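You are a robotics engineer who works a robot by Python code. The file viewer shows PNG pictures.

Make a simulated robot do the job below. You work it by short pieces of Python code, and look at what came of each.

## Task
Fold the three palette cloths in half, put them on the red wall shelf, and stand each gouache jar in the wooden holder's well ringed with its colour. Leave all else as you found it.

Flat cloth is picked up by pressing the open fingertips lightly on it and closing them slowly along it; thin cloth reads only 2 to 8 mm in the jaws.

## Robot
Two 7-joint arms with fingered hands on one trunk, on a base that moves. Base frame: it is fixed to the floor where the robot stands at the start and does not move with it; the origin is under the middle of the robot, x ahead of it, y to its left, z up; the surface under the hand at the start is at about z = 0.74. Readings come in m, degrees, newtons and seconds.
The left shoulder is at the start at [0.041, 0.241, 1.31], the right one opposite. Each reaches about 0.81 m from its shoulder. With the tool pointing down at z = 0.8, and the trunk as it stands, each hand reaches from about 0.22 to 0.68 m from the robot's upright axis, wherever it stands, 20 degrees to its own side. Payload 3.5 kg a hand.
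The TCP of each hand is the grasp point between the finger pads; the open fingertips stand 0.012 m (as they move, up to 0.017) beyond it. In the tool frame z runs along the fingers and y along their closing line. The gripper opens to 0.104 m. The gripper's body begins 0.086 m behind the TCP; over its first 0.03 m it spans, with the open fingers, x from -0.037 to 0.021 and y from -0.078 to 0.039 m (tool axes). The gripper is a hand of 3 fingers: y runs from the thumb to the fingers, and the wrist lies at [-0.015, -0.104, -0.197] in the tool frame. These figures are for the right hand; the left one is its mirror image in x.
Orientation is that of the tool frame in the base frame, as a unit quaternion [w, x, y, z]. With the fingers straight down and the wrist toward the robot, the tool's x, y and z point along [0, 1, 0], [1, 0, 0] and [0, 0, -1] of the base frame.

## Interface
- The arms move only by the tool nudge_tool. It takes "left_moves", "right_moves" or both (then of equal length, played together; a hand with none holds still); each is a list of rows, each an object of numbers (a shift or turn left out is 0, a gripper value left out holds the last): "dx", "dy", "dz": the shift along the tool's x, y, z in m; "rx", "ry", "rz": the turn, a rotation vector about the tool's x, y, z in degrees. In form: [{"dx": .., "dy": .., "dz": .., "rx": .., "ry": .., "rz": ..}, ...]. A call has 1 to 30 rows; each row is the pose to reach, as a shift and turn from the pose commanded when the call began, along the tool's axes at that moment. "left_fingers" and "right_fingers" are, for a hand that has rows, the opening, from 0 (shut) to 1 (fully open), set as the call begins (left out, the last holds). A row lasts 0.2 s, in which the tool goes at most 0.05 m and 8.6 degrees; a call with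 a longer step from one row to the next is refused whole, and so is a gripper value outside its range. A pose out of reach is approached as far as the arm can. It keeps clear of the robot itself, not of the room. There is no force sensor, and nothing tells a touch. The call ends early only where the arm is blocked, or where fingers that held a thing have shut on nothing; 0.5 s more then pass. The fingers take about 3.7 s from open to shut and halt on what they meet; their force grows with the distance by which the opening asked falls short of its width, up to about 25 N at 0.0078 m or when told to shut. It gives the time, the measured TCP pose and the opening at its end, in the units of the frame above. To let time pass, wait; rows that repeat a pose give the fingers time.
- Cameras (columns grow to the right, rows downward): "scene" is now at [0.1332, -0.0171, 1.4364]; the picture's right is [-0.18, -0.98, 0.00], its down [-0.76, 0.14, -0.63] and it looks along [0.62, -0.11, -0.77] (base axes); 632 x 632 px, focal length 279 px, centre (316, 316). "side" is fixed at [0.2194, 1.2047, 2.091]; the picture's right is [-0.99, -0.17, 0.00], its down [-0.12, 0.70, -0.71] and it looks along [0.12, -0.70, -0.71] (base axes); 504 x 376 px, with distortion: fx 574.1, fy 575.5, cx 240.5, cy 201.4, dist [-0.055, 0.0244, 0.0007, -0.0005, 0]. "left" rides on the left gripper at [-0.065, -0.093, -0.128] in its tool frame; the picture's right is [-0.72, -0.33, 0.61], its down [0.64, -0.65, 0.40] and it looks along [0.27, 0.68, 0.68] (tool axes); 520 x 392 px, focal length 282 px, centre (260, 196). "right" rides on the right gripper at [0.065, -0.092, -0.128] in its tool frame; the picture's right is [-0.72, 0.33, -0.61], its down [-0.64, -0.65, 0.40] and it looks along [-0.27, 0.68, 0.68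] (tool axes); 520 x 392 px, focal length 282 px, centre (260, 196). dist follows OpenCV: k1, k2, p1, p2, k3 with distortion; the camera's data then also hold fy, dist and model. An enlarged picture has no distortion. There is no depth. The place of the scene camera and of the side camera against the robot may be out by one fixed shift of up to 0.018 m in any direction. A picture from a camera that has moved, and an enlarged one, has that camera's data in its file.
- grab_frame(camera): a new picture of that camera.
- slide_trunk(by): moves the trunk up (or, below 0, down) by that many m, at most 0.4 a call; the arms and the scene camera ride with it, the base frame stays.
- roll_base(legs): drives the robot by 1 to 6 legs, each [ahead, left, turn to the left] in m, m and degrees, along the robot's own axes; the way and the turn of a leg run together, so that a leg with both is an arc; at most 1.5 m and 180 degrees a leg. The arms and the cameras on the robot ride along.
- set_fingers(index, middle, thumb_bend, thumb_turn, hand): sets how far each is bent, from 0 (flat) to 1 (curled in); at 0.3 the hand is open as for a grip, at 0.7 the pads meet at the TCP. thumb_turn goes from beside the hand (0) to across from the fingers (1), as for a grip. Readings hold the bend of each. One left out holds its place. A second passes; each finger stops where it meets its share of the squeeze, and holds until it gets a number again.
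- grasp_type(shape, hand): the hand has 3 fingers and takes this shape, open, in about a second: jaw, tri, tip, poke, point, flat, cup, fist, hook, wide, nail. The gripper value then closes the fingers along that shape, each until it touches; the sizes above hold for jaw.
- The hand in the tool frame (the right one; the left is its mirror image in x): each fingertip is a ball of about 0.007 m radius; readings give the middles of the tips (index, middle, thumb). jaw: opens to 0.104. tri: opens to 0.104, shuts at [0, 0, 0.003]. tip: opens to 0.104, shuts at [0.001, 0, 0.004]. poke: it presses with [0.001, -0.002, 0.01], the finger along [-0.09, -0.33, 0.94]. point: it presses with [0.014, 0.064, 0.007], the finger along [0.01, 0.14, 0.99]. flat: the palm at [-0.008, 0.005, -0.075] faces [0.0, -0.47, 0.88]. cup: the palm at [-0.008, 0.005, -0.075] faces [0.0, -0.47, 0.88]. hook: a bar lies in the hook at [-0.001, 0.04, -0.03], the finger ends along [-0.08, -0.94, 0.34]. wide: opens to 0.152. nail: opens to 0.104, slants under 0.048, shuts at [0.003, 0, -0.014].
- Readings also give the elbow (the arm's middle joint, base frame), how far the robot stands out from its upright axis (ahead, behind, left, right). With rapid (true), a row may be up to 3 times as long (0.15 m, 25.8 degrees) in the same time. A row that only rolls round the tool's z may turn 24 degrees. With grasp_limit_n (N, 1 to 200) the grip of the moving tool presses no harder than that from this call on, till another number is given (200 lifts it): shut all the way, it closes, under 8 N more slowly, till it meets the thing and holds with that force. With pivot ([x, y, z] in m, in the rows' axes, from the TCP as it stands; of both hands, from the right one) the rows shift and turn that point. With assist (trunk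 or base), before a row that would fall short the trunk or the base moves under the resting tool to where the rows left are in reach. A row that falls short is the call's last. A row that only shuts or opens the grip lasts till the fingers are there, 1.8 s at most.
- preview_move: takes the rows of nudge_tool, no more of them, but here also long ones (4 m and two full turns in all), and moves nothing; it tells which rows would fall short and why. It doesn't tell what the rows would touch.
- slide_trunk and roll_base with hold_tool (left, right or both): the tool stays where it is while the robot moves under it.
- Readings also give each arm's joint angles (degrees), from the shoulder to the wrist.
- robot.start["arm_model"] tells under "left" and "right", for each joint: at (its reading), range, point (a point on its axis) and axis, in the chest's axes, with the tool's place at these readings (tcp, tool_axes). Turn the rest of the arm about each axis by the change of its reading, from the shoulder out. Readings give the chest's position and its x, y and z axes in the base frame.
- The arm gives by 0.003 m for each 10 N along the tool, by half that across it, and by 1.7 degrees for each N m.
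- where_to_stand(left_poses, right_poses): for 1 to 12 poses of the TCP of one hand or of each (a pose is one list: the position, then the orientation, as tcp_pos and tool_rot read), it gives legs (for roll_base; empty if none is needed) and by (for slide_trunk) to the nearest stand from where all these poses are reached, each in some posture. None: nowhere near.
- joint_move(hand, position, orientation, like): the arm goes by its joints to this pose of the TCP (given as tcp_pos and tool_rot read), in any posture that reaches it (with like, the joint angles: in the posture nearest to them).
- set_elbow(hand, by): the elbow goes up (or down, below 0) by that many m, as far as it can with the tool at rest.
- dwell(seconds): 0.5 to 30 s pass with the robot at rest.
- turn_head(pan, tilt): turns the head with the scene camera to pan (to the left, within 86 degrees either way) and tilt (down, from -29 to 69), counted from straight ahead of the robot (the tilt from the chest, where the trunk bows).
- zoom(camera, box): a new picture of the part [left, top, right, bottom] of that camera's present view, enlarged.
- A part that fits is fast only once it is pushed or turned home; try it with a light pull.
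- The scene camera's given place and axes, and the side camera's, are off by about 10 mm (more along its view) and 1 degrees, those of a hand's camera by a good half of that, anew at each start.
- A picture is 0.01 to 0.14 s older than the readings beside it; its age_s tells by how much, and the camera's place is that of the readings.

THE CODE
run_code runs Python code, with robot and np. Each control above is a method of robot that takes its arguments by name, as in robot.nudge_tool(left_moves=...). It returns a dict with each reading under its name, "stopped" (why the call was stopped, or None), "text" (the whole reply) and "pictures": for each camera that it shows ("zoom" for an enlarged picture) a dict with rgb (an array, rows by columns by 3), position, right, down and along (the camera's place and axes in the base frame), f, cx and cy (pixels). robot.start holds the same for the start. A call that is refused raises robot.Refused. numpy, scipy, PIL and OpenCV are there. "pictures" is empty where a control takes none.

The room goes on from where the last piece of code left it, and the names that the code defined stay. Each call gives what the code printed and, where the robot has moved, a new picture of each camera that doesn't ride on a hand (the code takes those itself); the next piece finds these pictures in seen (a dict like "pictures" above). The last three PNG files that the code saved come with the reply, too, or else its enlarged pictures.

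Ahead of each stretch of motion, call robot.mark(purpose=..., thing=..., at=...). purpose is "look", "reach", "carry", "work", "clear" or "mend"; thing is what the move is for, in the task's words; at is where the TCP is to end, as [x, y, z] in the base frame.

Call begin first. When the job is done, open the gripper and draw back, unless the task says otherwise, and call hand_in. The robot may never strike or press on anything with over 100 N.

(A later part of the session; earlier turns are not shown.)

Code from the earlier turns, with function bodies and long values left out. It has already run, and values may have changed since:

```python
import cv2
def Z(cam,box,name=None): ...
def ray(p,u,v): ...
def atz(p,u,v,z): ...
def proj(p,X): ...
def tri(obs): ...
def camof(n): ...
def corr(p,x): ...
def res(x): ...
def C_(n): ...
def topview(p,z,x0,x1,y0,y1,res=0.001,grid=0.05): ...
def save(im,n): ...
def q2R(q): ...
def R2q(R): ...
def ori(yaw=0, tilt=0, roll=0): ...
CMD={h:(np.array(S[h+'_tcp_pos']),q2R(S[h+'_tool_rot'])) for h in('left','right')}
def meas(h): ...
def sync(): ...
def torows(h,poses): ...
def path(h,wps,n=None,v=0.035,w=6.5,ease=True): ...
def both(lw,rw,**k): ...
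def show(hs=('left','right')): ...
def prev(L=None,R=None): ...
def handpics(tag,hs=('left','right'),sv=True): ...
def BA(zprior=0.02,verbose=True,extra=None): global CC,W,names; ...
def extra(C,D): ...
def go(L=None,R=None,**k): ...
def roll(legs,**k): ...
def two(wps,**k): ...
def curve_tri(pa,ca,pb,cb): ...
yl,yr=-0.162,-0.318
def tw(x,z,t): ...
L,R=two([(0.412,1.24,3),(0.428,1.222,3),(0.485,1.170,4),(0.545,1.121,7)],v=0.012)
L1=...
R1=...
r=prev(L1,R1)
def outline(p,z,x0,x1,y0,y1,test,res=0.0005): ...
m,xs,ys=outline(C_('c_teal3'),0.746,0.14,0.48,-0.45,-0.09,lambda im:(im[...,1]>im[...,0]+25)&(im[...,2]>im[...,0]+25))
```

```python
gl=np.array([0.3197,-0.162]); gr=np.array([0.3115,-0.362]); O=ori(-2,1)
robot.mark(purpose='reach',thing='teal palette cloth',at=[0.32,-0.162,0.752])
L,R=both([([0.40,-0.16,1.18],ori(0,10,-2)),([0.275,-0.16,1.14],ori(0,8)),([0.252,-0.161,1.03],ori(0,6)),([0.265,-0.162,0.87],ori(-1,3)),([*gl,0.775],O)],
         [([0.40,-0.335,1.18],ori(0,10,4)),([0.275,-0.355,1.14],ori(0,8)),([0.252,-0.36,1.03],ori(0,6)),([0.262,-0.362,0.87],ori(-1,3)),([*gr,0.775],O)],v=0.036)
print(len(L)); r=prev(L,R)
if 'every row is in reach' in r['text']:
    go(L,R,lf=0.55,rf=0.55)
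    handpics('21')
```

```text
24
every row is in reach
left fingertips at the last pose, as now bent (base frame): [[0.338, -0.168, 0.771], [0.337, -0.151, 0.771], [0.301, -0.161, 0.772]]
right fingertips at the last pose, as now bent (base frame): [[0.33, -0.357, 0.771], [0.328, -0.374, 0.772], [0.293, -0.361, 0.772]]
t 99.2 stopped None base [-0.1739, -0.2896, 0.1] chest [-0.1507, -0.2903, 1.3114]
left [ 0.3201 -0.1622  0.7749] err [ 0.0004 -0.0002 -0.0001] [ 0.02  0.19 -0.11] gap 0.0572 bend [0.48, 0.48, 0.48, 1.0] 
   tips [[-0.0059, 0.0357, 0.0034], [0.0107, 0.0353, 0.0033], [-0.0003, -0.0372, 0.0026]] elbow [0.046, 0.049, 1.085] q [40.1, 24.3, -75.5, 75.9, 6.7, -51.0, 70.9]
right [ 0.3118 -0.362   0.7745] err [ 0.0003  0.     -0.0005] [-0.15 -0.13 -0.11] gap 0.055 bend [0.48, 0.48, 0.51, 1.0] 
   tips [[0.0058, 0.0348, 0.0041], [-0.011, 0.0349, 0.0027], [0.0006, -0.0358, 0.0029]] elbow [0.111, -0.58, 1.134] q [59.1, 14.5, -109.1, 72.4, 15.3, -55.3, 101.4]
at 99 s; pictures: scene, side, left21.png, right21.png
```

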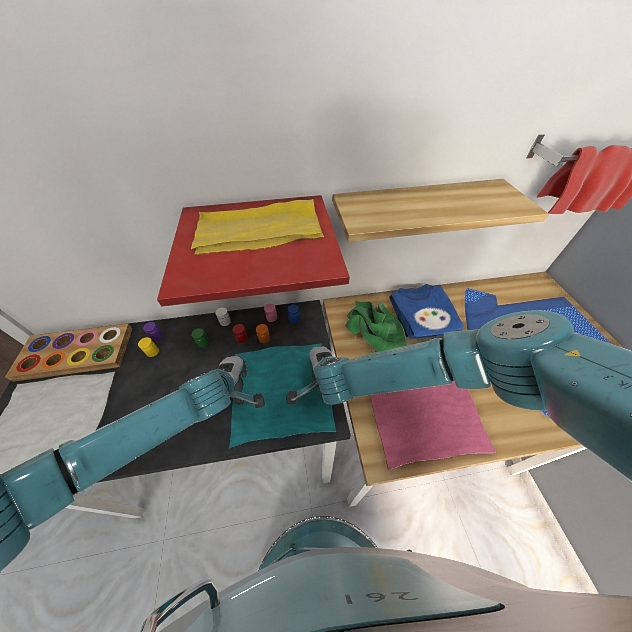

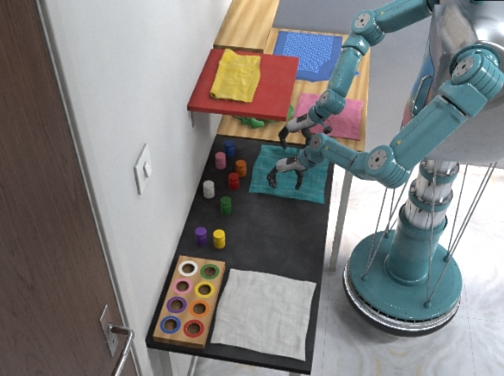

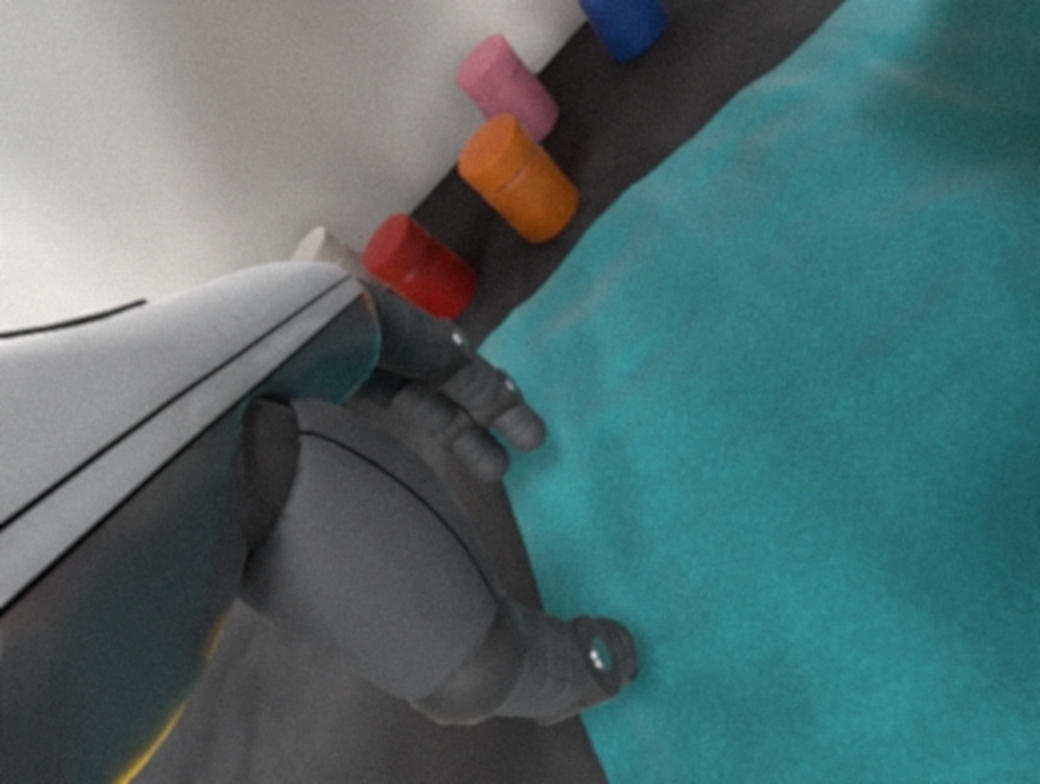

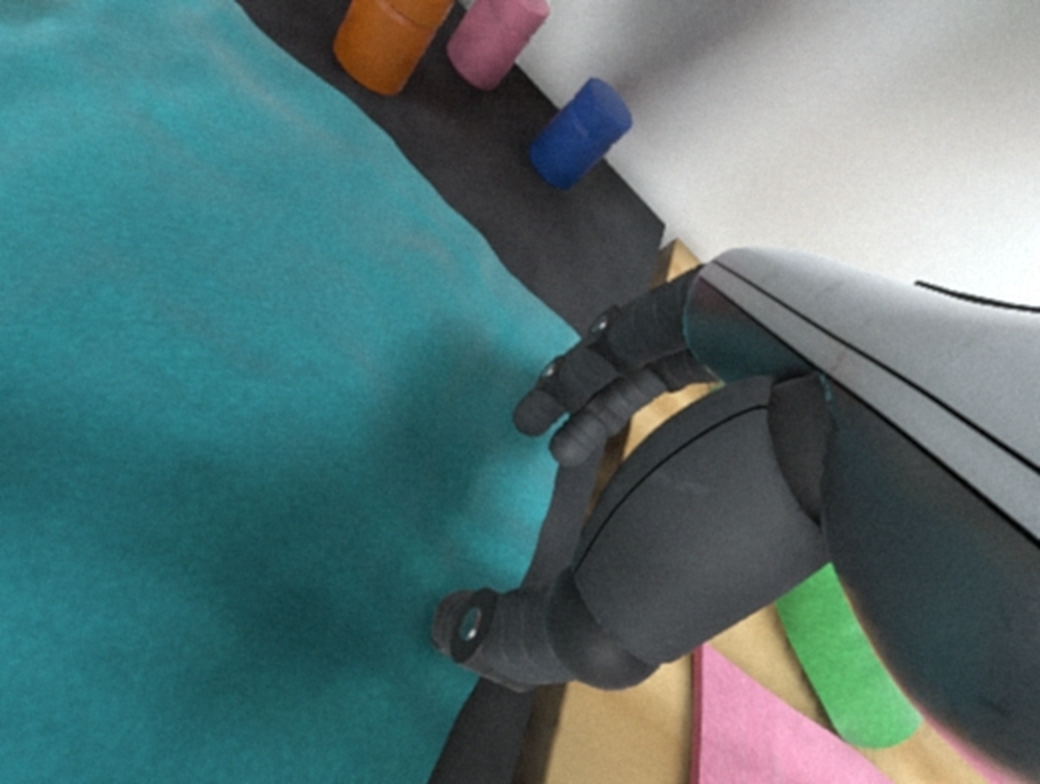

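```python
p=Z('left',[165,10,375,168],'left21z'); p['tcp']=meas('left'); save(cv2.resize(p['rgb'],None,fx=2,fy=2,interpolation=cv2.INTER_CUBIC),'zl')
p=Z('right',[200,0,350,113],'right21z'); p['tcp']=meas('right'); save(cv2.resize(p['rgb'],None,fx=2,fy=2,interpolation=cv2.INTER_CUBIC),'zr')
p=Z('side',[198,48,282,111],'s_lay'); save(cv2.resize(p['rgb'],None,fx=1.5,fy=1.5,interpolation=cv2.INTER_CUBIC),'sl')
L,R=both([([*gl,0.7513],O)],[([*gr,0.7516],O)],n=4)
go(L,R)
```

```text
t 100.3 stopped None base [-0.1739, -0.2896, 0.1] chest [-0.1513, -0.2903, 1.3115]
left [ 0.3198 -0.1621  0.7526] err [ 0.0001 -0.0001  0.0013] [ 0.1   0.27 -0.11] gap 0.0572 bend [0.48, 0.48, 0.48, 1.0] 
   tips [[-0.0059, 0.0357, 0.0034], [0.0107, 0.0353, 0.0033], [0.0005, -0.0368, 0.0023]] elbow [0.043, 0.037, 1.078] q [38.8, 21.8, -75.4, 69.8, 4.8, -47.0, 71.5]
right [ 0.3119 -0.3617  0.7527] err [0.0004 0.0003 0.0011] [ 0.02 -0.13 -0.11] gap 0.0552 bend [0.48, 0.48, 0.5, 1.0] 
   tips [[0.0058, 0.0348, 0.0041], [-0.011, 0.0349, 0.0027], [-0.0007, -0.0362, 0.0035]] elbow [0.104, -0.568, 1.122] q [56.3, 12.3, -108.9, 66.1, 13.5, -51.8, 101.7]
at 100 s; pictures: scene, side, zl.png, zr.png, sl.png
```

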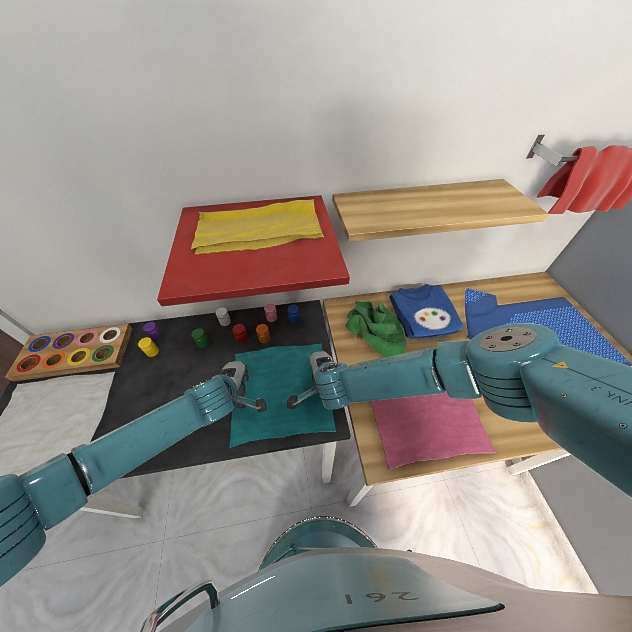

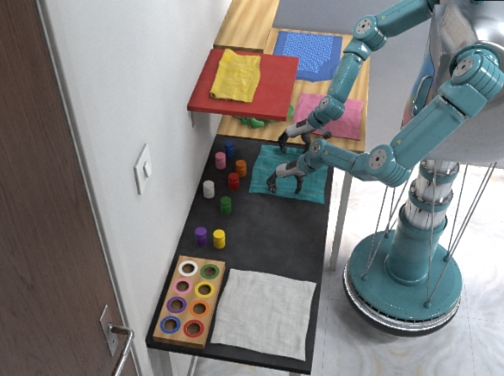

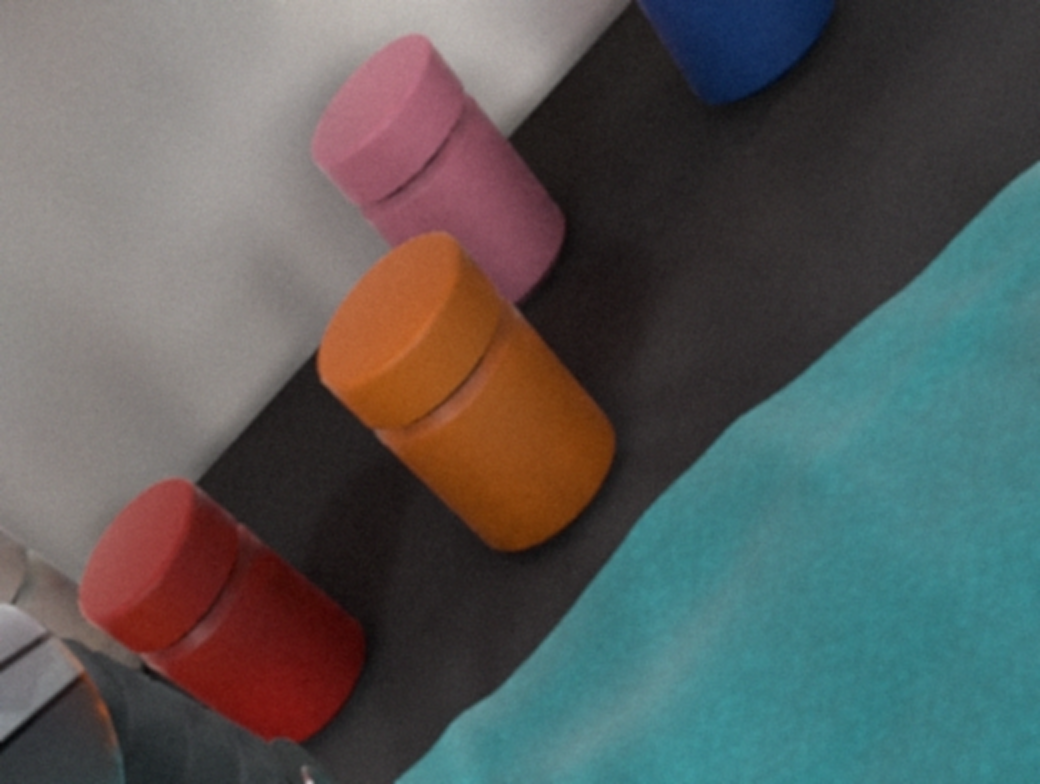

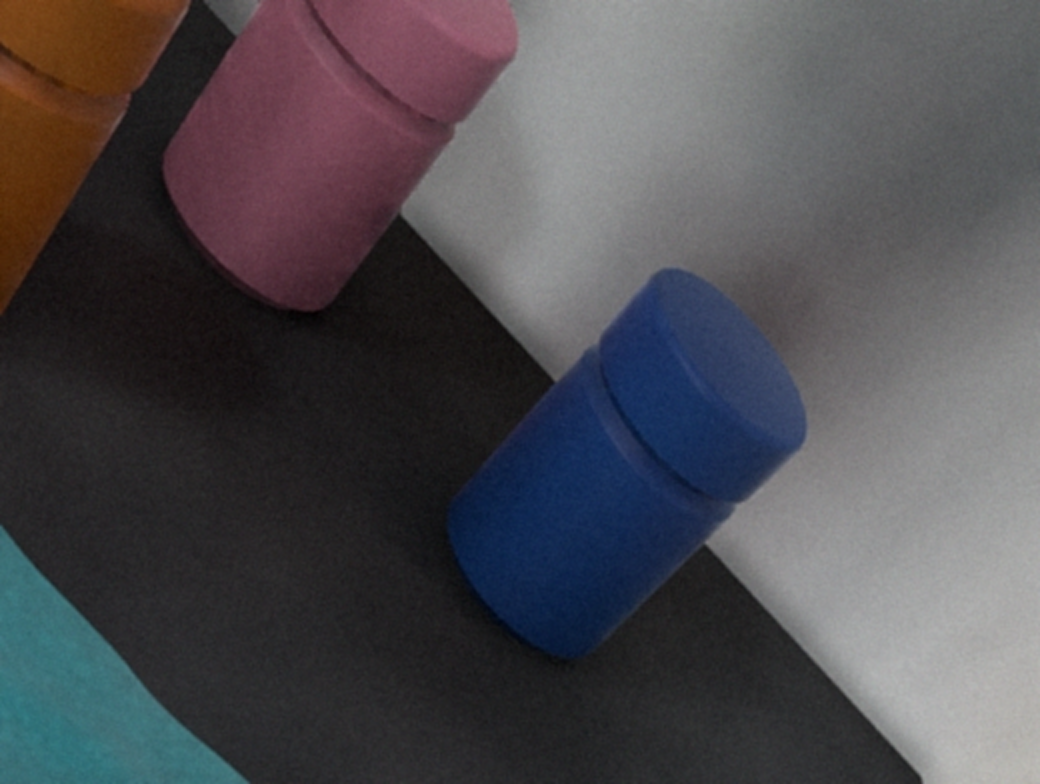

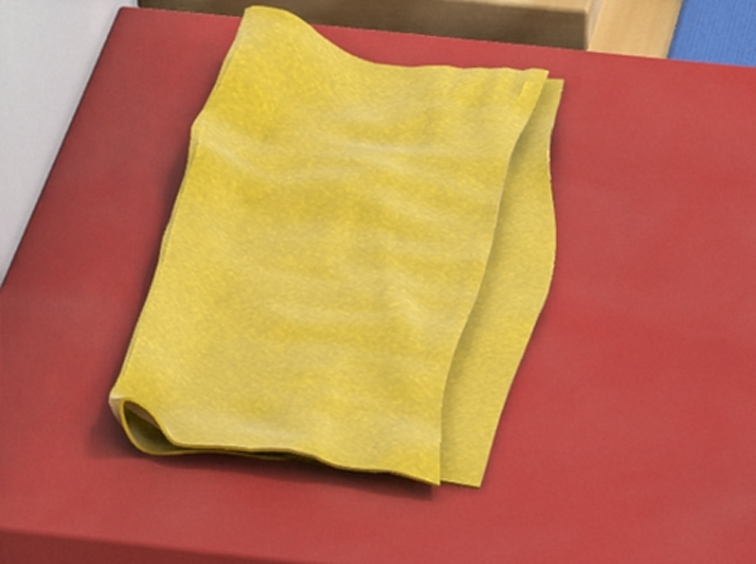

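```python
robot.mark(purpose='work',thing='teal palette cloth: pinch the midline and fold it in half',at=[0.32,-0.162,0.752])
go([CMD['left']],[CMD['right']],lf=0,rf=0)
Z('scene',[215,325,355,465],'c_teal4')
save(topview(C_('c_teal4'),0.746,0.14,0.48,-0.45,-0.09,0.0005),'top_t')
handpics('22')
```

```text
t 103.9 stopped None base [-0.1739, -0.2896, 0.1] chest [-0.1513, -0.2902, 1.3115]
left [ 0.3199 -0.162   0.7524] err [0.0002 0.     0.0011] [ 0.02  0.19 -0.11] gap 0.0 bend [0.73, 0.73, 0.63, 1.0] 
   tips [[-0.0051, -0.0034, 0.0006], [0.0097, -0.0033, 0.0023], [0.0002, -0.0111, 0.0014]] elbow [0.043, 0.037, 1.078] q [38.8, 21.8, -75.4, 69.8, 4.6, -46.9, 71.6]
right [ 0.3116 -0.3607  0.7534] err [0.0001 0.0013 0.0018] [ 0.1  -0.06 -0.11] gap 0.0 bend [0.74, 0.73, 0.63, 1.0] 
   tips [[0.0047, -0.008, -0.0007], [-0.0097, -0.0041, 0.0024], [-0.0014, -0.012, 0.0015]] elbow [0.104, -0.568, 1.122] q [56.4, 12.3, -108.8, 66.3, 13.6, -51.9, 101.7]
at 104 s; pictures: scene, side, top_t.png, left22.png, right22.png
```

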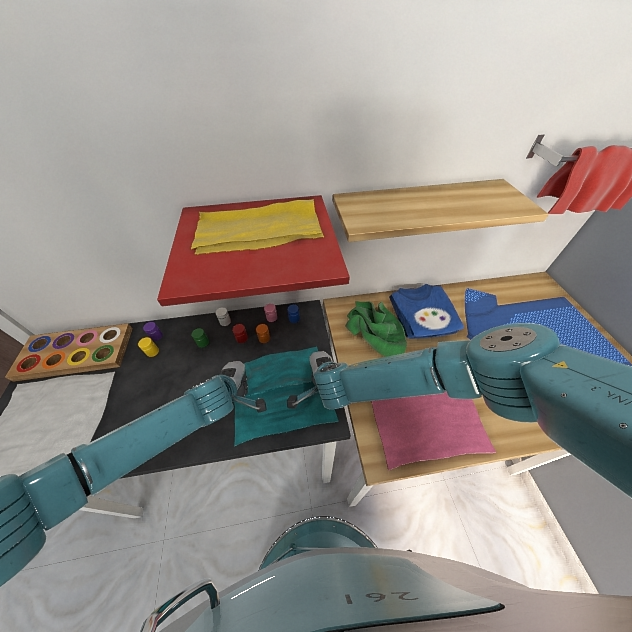

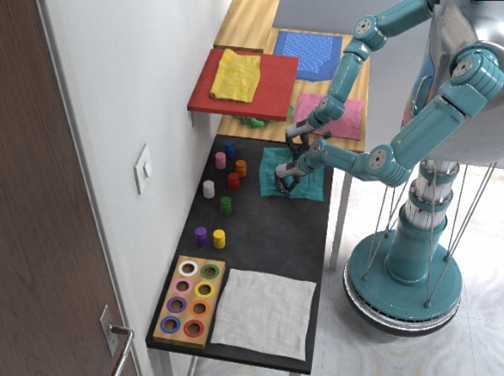

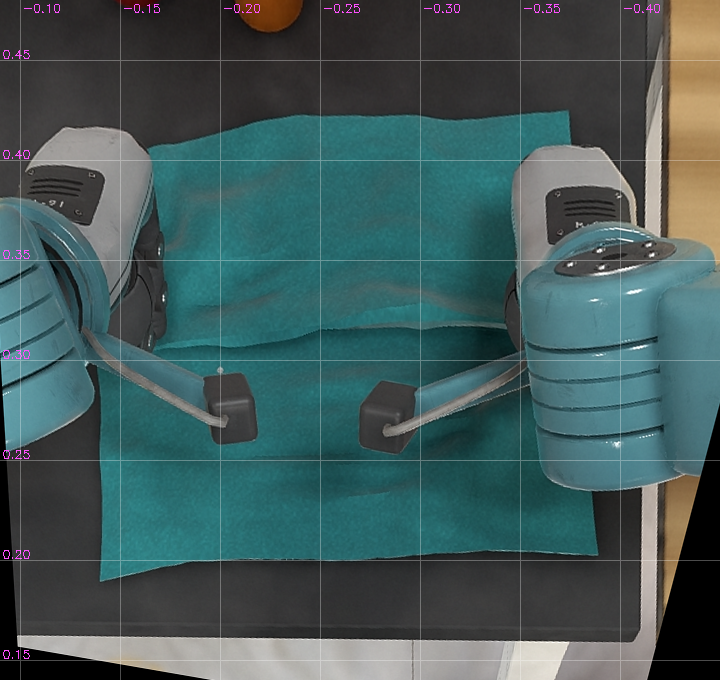

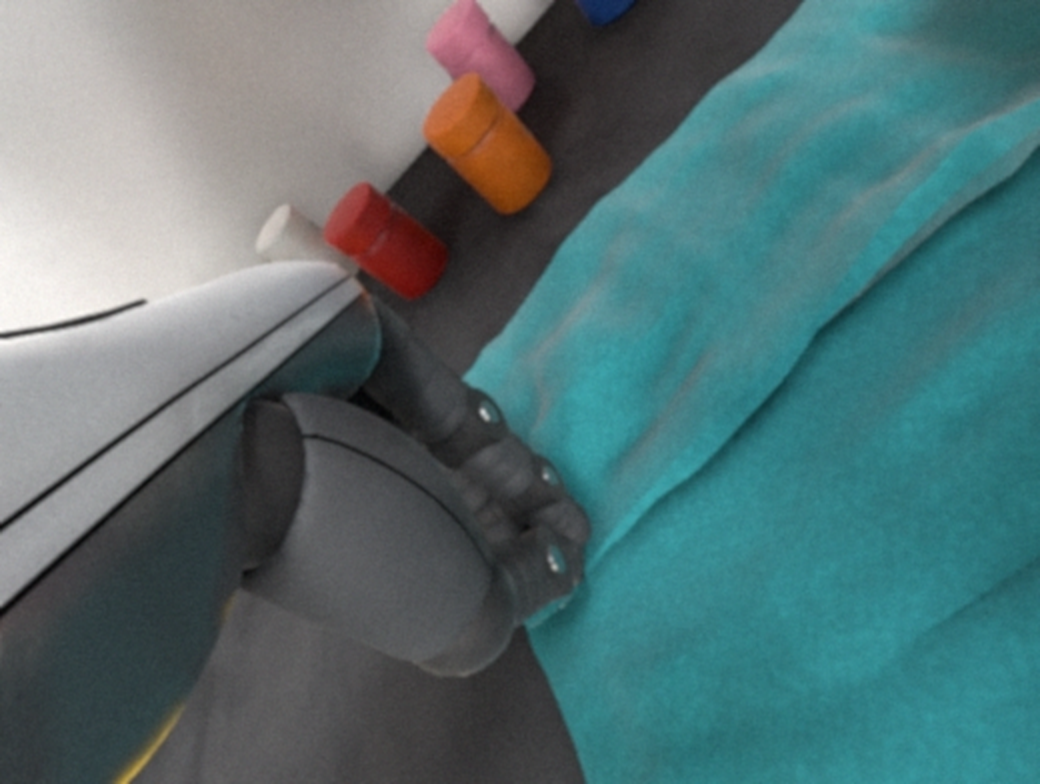

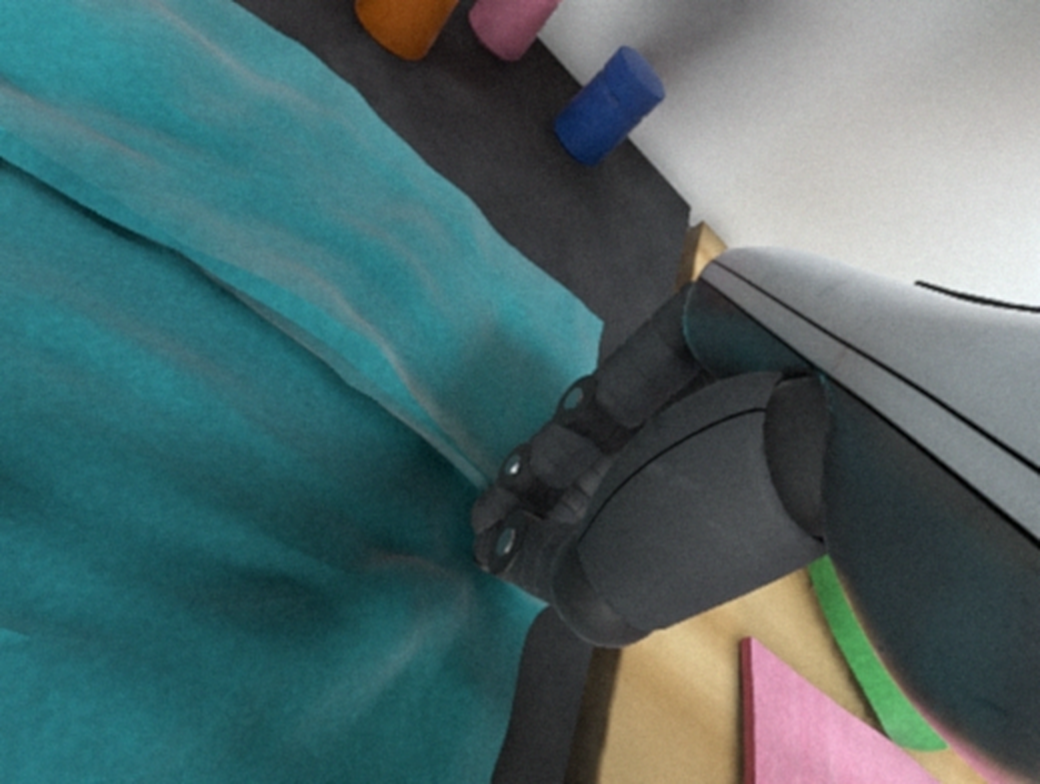

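```python
p=Z('left',[240,215,370,313]); save(cv2.resize(np.clip((p['rgb']/255.)**0.7*255,0,255).astype('u1'),None,fx=1.5,fy=1.5),'zl')
p=Z('right',[170,205,300,303]); save(cv2.resize(np.clip((p['rgb']/255.)**0.6*255,0,255).astype('u1'),None,fx=1.5,fy=1.5),'zr')
p=Z('side',[250,130,340,205]); save(cv2.resize(p['rgb'],None,fx=1.5,fy=1.5),'sl')
```

```text
at 104 s; pictures: zl.png, zr.png, sl.png
```

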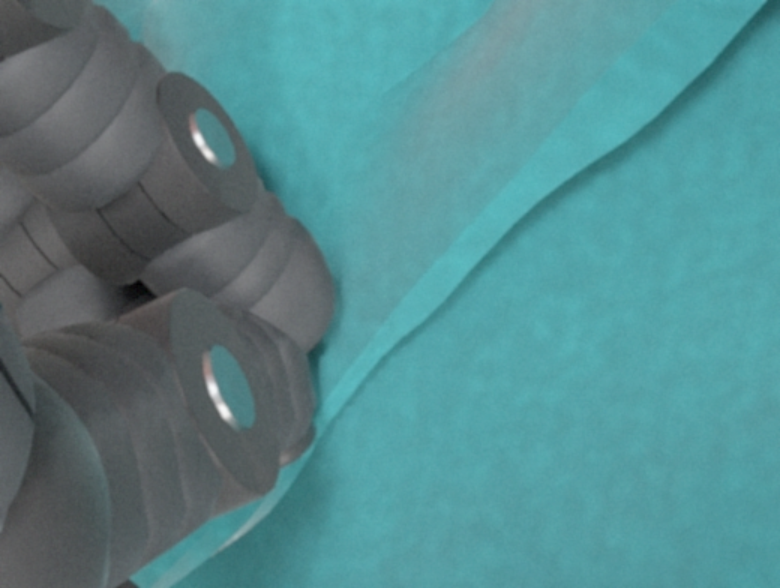

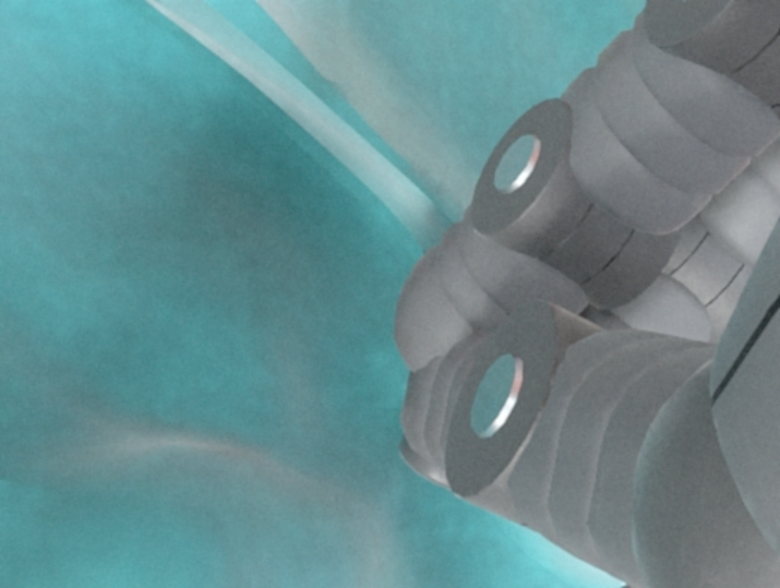

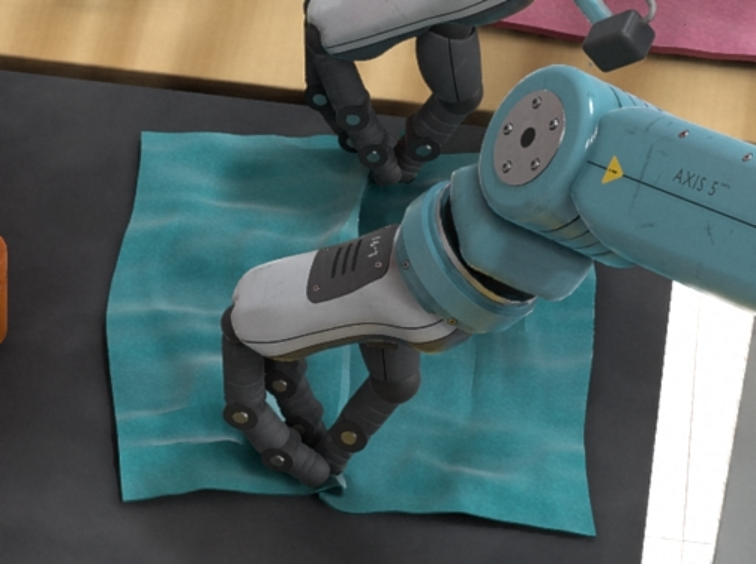

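```python
robot.mark(purpose='mend',thing='teal palette cloth: the ridge slipped out of both pinches',at=[0.306,-0.165,0.75])
O=ori(-1,0.8)
gl=np.array([0.306,-0.165]); gr=np.array([0.311,-0.358])
def seq(g0,g1,zs,O): 
    n=len(zs); return [(np.array([*(g0+(g1-g0)*min(1,max(0,(i-0.5)/(n-5)))),z]),O) for i,z in enumerate(zs)]
zs=[0.760,0.768,0.771,0.771,0.768,0.762,0.756,0.752,0.7497]
go(seq(CMD['left'][0][:2],gl,zs,O),seq(CMD['right'][0][:2],gr,zs,O),lf=0.26,rf=0.26)
Z('scene',[215,325,355,465],'c_teal4'); save(topview(C_('c_teal4'),0.746,0.14,0.48,-0.45,-0.09,0.0005),'top_t')
p=Z('left',[240,195,400,315]); save(cv2.resize(np.clip((p['rgb']/255.)**0.7*255,0,255).astype('u1'),None,fx=1.5,fy=1.5),'zl')
p=Z('right',[140,185,300,305]); save(cv2.resize(np.clip((p['rgb']/255.)**0.6*255,0,255).astype('u1'),None,fx=1.5,fy=1.5),'zr')
```

```text
t 106.4 stopped None base [-0.1739, -0.2896, 0.1] chest [-0.1521, -0.2903, 1.3123]
left [ 0.306  -0.1656  0.7528] err [ 0.     -0.0006  0.0031] [ 0.01 -0.01 -0.13] gap 0.0274 bend [0.6, 0.6, 0.59, 1.0] 
   tips [[-0.0048, 0.0207, 0.0046], [0.0108, 0.0196, 0.0041], [0.0002, -0.0211, 0.0031]] elbow [0.037, 0.04, 1.076] q [37.6, 22.5, -76.1, 72.8, 2.8, -49.4, 74.4]
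right [ 0.311  -0.3571  0.7527] err [0.     0.0009 0.003 ] [ 0.09 -0.09 -0.3 ] gap 0.0272 bend [0.59, 0.6, 0.59, 1.0] 
   tips [[0.006, 0.0203, 0.0035], [-0.0117, 0.0201, 0.0037], [-0.002, -0.0219, 0.0022]] elbow [0.105, -0.564, 1.124] q [56.7, 11.5, -109.9, 65.4, 14.2, -51.0, 101.8]
at 106 s; pictures: scene, side, top_t.png, zl.png, zr.png
```

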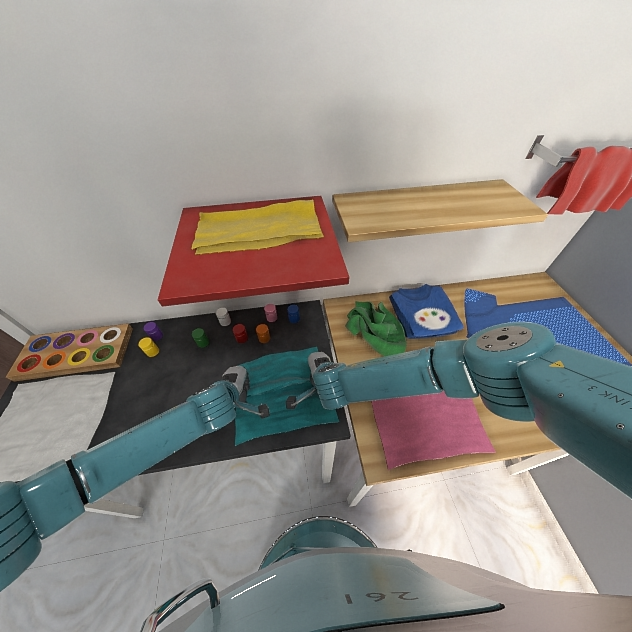

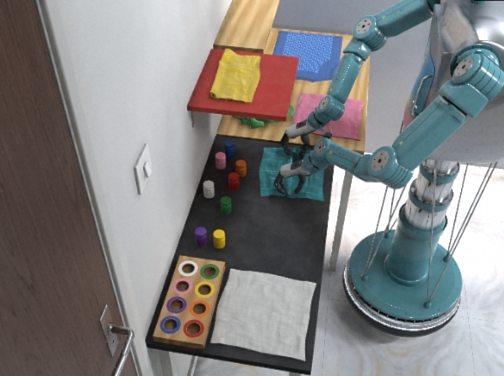

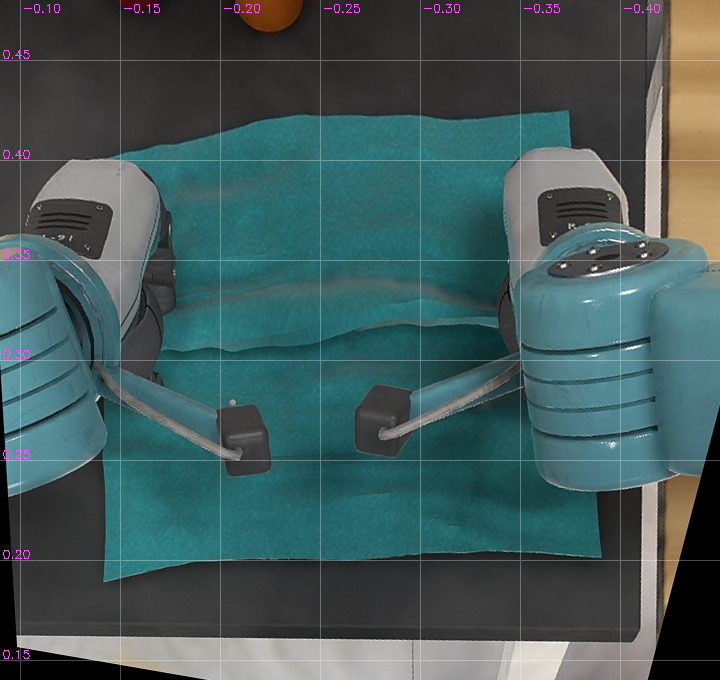

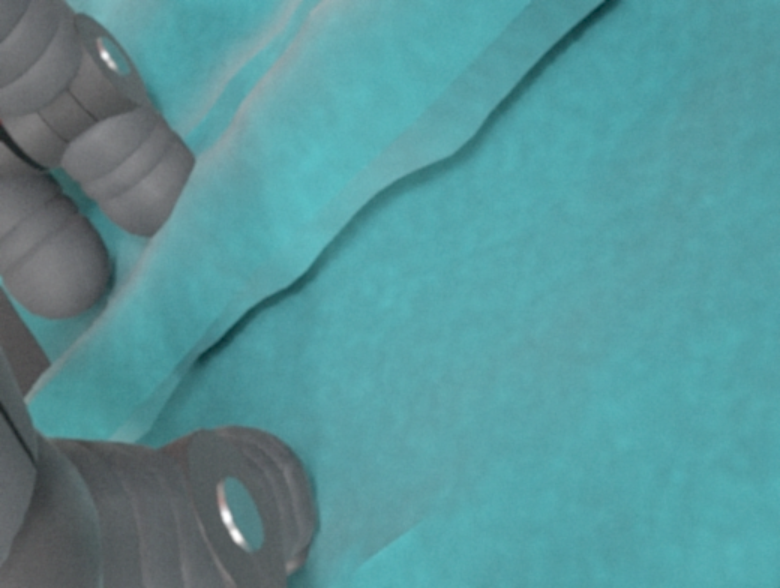

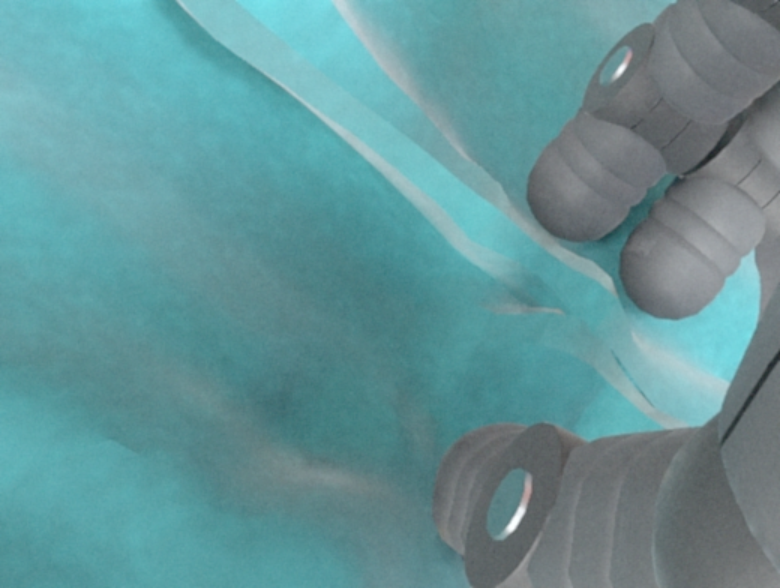

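```python
go([CMD['left']],[CMD['right']],lf=0.56,rf=0.54)
Z('scene',[215,325,355,465],'c_teal4'); save(topview(C_('c_teal4'),0.746,0.14,0.48,-0.45,-0.09,0.0005),'top_t')
handpics('23')
```

```text
t 108.1 stopped None base [-0.1739, -0.2896, 0.1] chest [-0.1519, -0.2903, 1.3122]
left [ 0.3075 -0.1658  0.7525] err [ 0.0015 -0.0008  0.0028] [ 0.01 -0.33 -0.13] gap 0.0476 bend [0.49, 0.49, 0.55, 1.0] 
   tips [[-0.0053, 0.0351, 0.0048], [0.0102, 0.0352, 0.0045], [0.0004, -0.0284, 0.002]] elbow [0.037, 0.04, 1.076] q [37.6, 22.4, -76.0, 72.5, 2.4, -49.1, 74.6]
right [ 0.3109 -0.3564  0.7523] err [-0.0001  0.0016  0.0026] [ 0.25  0.07 -0.13] gap 0.0442 bend [0.57, 0.54, 0.52, 1.0] 
   tips [[0.0059, 0.024, 0.0026], [-0.0109, 0.0284, 0.0038], [-0.0002, -0.032, 0.0034]] elbow [0.105, -0.564, 1.124] q [56.7, 11.5, -109.8, 65.3, 14.6, -50.8, 101.5]
at 108 s; pictures: scene, side, top_t.png, left23.png, right23.png
```

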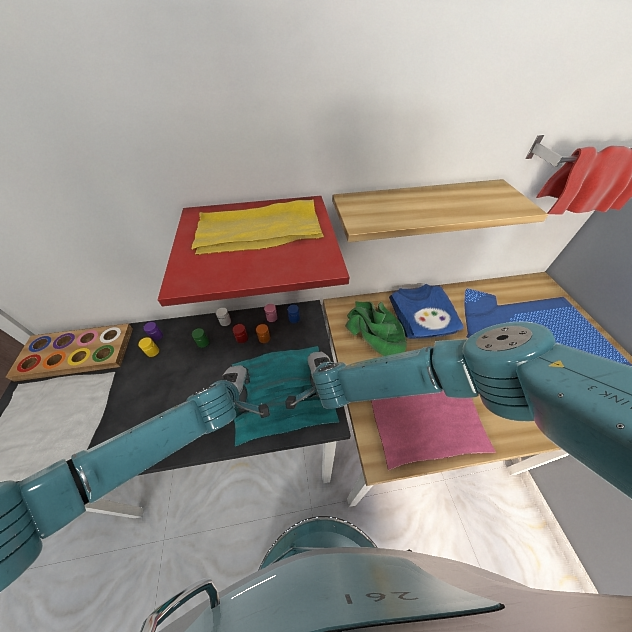

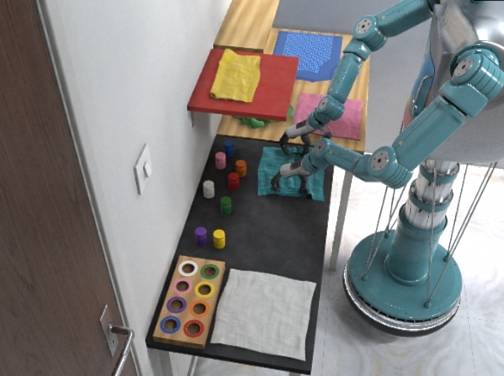

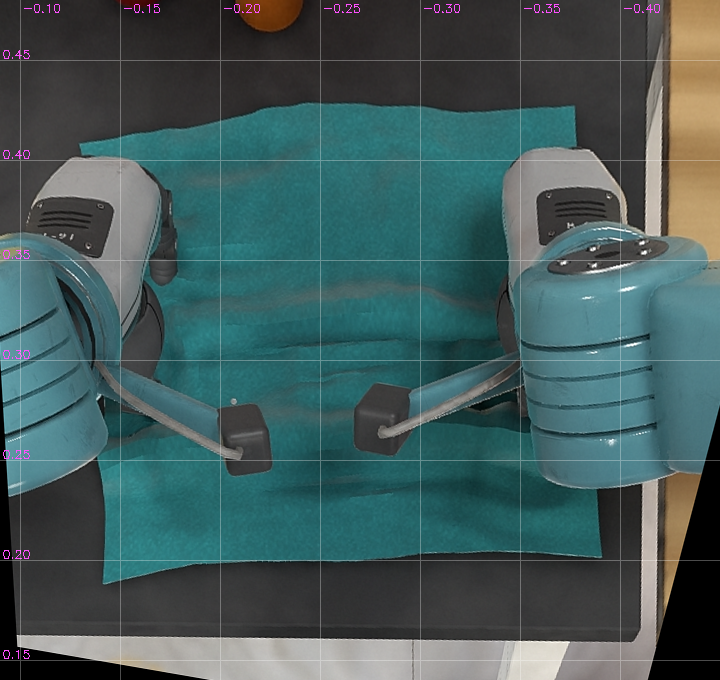

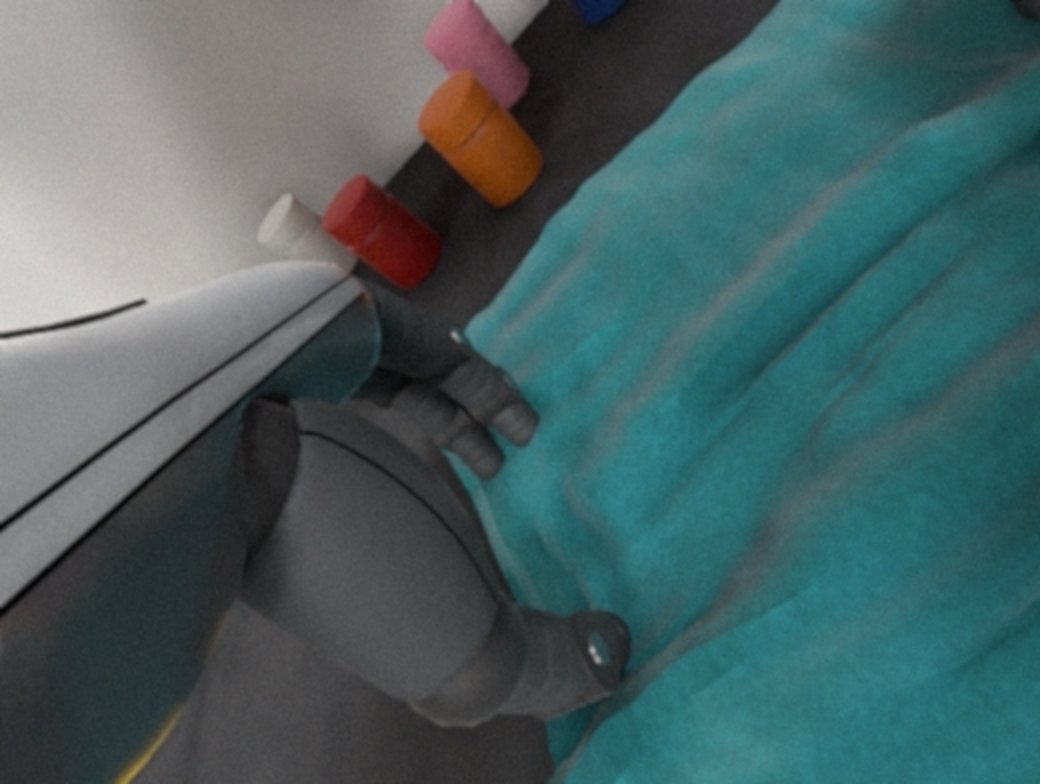

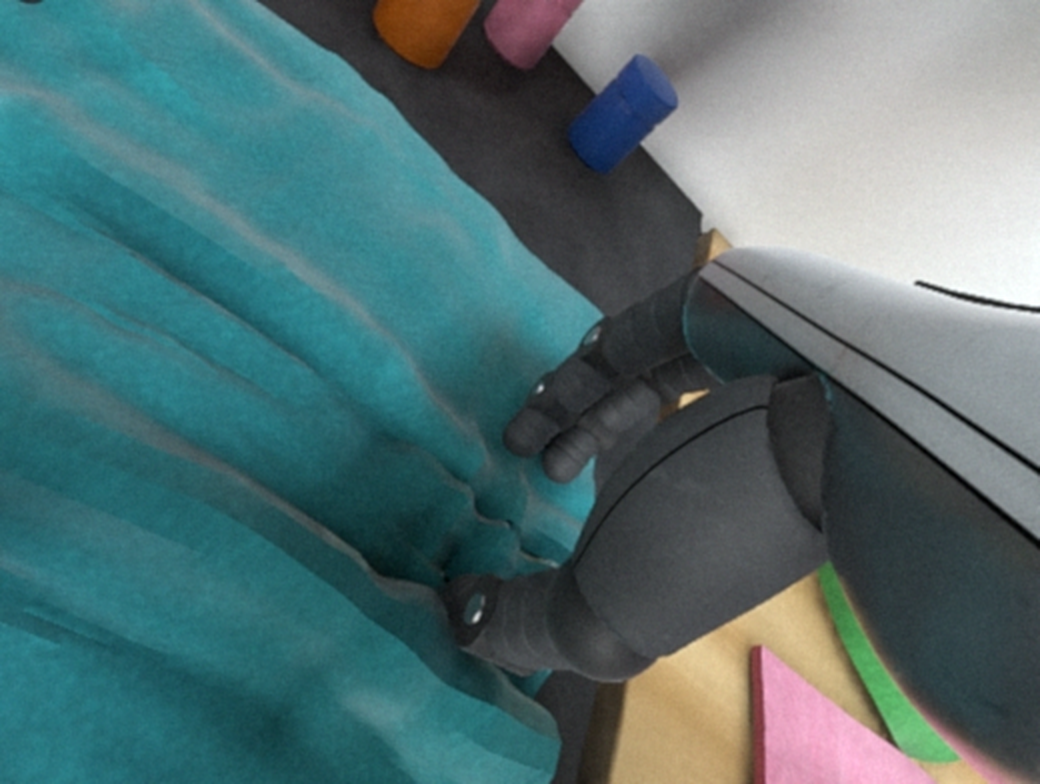

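```python
robot.mark(purpose='work',thing='teal palette cloth: pinch the midline and fold it in half',at=[0.306,-0.165,0.751])
go([CMD['left']],[CMD['right']],lf=0,rf=0)
Z('scene',[215,325,355,465],'c_teal4'); save(topview(C_('c_teal4'),0.746,0.14,0.48,-0.45,-0.09,0.0005),'top_t')
p=Z('left',[240,195,400,315]); save(cv2.resize(np.clip((p['rgb']/255.)**0.7*255,0,255).astype('u1'),None,fx=1.5,fy=1.5),'zl')
p=Z('right',[140,185,300,305]); save(cv2.resize(np.clip((p['rgb']/255.)**0.6*255,0,255).astype('u1'),None,fx=1.5,fy=1.5),'zr')
```

```text
STOPPED time_s: 111.4
left_tcp_pos: [0.3067, -0.166, 0.7517]
left_tool_rot: [0.005, 0.714, 0.7, 0.005]
left_finger_gap: 0.0052
left_shape: jaw
left_bend: [0.72, 0.71, 0.65, 1.0]
left_fingertips: [[-0.0044, -0.0042, 0.0018], [0.0105, 0.0067, 0.0], [0.0044, -0.005, -0.0017]]
left_joint angles: [37.6, 22.4, -76.1, 72.6, 2.6, -49.3, 74.5]
left_elbow: [0.037, 0.04, 1.076]
right_tcp_pos: [0.3128, -0.3565, 0.7531]
right_tool_rot: [0.006, 0.713, 0.702, 0.006]
right_finger_gap: 0.0
right_shape: jaw
right_bend: [0.69, 0.71, 0.7, 1.0]
right_fingertips: [[0.0082, 0.0042, 0.0054], [-0.0111, 0.0025, 0.0043], [-0.0011, -0.0005, 0.0019]]
right_joint angles: [56.8, 11.5, -109.8, 65.3, 14.3, -50.8, 101.3]
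right_elbow: [0.106, -0.564, 1.124]
left joints allow a turn about the tool's z of: [40.0, -80.0]
right joints allow a turn about the tool's z of: [60.0, -80.0]
trunk travel left (down, up): [-0.406, 0.348]
robot x, y, heading: [-0.1739, -0.2896, 0.1]
stands out: [0.53, 0.24, 0.4, 0.35]
chest position: [-0.1511, -0.2903, 1.3121]
chest axes: [[0.9983, 0.0016, -0.0582], [-0.0016, 1.0, 0.0], [0.0582, 0.0001, 0.9983]]
head pan, tilt: [-10.1, 50.6]
stopped in row 1 (right hand): the held thing left the tool; the commanded pose is now the measured one
t 111.4 stopped stopped in row 1 (right hand): the held thing left the tool; the commanded pose is now the measured one base [-0.1739, -0.2896, 0.1] chest [-0.1511, -0.2903, 1.3121]
left [ 0.3067 -0.166   0.7517] err [ 0.0007 -0.001   0.002 ] [ 0.01 -0.01 -0.13] gap 0.0052 bend [0.72, 0.71, 0.65, 1.0] 
   tips [[-0.0044, -0.0042, 0.0018], [0.0105, 0.0067, 0.0], [0.0044, -0.005, -0.0017]] elbow [0.037, 0.04, 1.076] q [37.6, 22.4, -76.1, 72.6, 2.6, -49.3, 74.5]
right [ 0.3128 -0.3565  0.7531] err [0.0018 0.0015 0.0034] [ 0.   -0.17  0.11] gap 0.0 bend [0.69, 0.71, 0.7, 1.0] 
   tips [[0.0082, 0.0042, 0.0054], [-0.0111, 0.0025, 0.0043], [-0.0011, -0.0005, 0.0019]] elbow [0.106, -0.564, 1.124] q [56.8, 11.5, -109.8, 65.3, 14.3, -50.8, 101.3]
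at 112 s; pictures: scene, side, top_t.png, zl.png, zr.png
```

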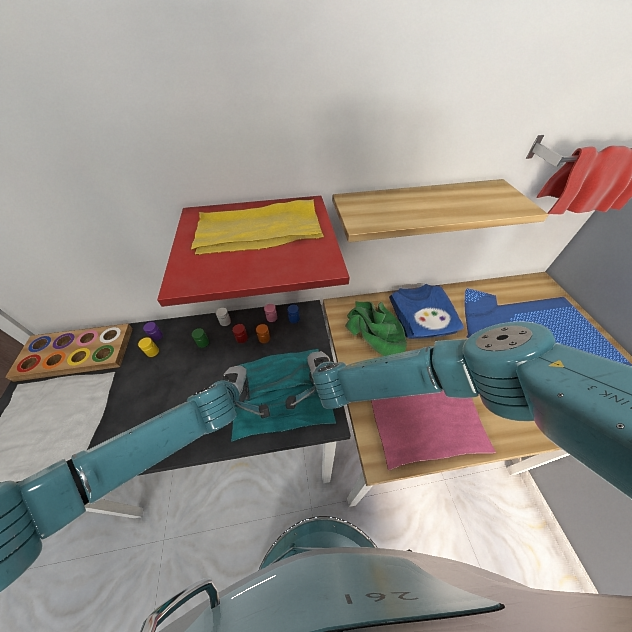

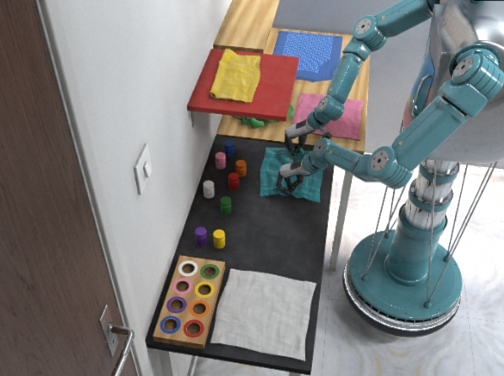

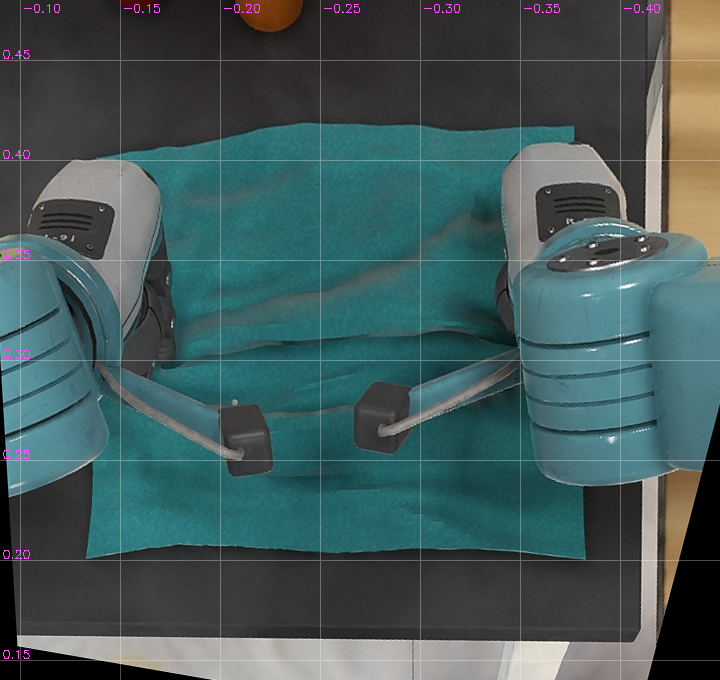

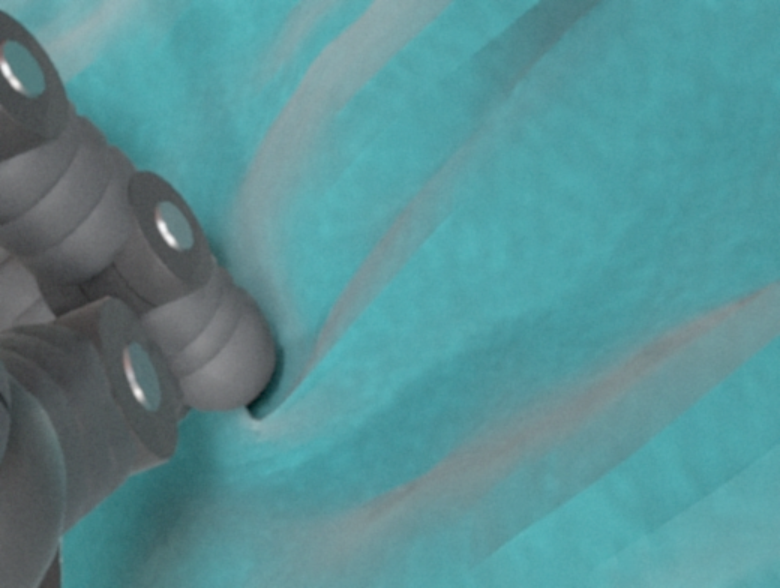

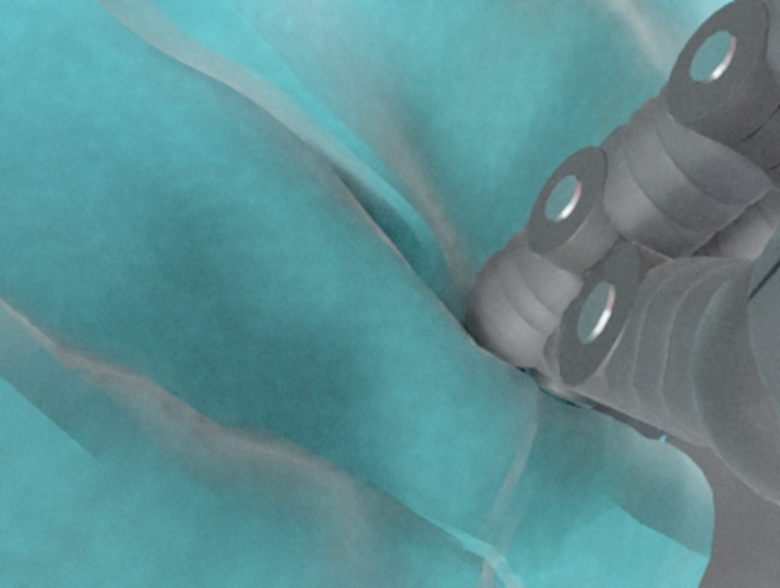

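```python
robot.mark(purpose='mend',thing='teal palette cloth: right pinch came up empty',at=[0.311,-0.355,0.785])
L,R=both([([0.307,-0.166,0.79],O)],[([0.312,-0.356,0.785],O)],n=8)
go(L,R,rf=0.55)
Z('scene',[215,325,355,465],'c_teal4'); save(topview(C_('c_teal4'),0.746,0.14,0.48,-0.45,-0.09,0.0005),'top_t')
handpics('24')
```

```text
t 114.8 stopped None base [-0.1739, -0.2896, 0.1] chest [-0.1509, -0.2903, 1.3121]
left [ 0.3063 -0.1652  0.7888] err [-0.0007  0.0008 -0.0012] [ 0.01 -0.01 -0.13] gap 0.0 bend [0.73, 0.71, 0.68, 1.0] 
   tips [[-0.0055, -0.0063, 0.0014], [0.0105, 0.0043, 0.0018], [0.0044, -0.0002, -0.0016]] elbow [0.039, 0.058, 1.085] q [38.9, 26.1, -74.7, 82.2, 5.6, -55.9, 72.2]
right [ 0.3099 -0.3565  0.7838] err [-0.0021 -0.0005 -0.0012] [0.01 0.15 0.11] gap 0.0568 bend [0.48, 0.48, 0.48, 1.0] 
   tips [[0.0055, 0.0361, 0.0031], [-0.011, 0.0348, 0.0036], [0.001, -0.0372, 0.0033]] elbow [0.113, -0.582, 1.138] q [59.7, 15.1, -108.4, 74.5, 16.0, -56.1, 99.8]
at 115 s; pictures: scene, side, top_t.png, left24.png, right24.png
```

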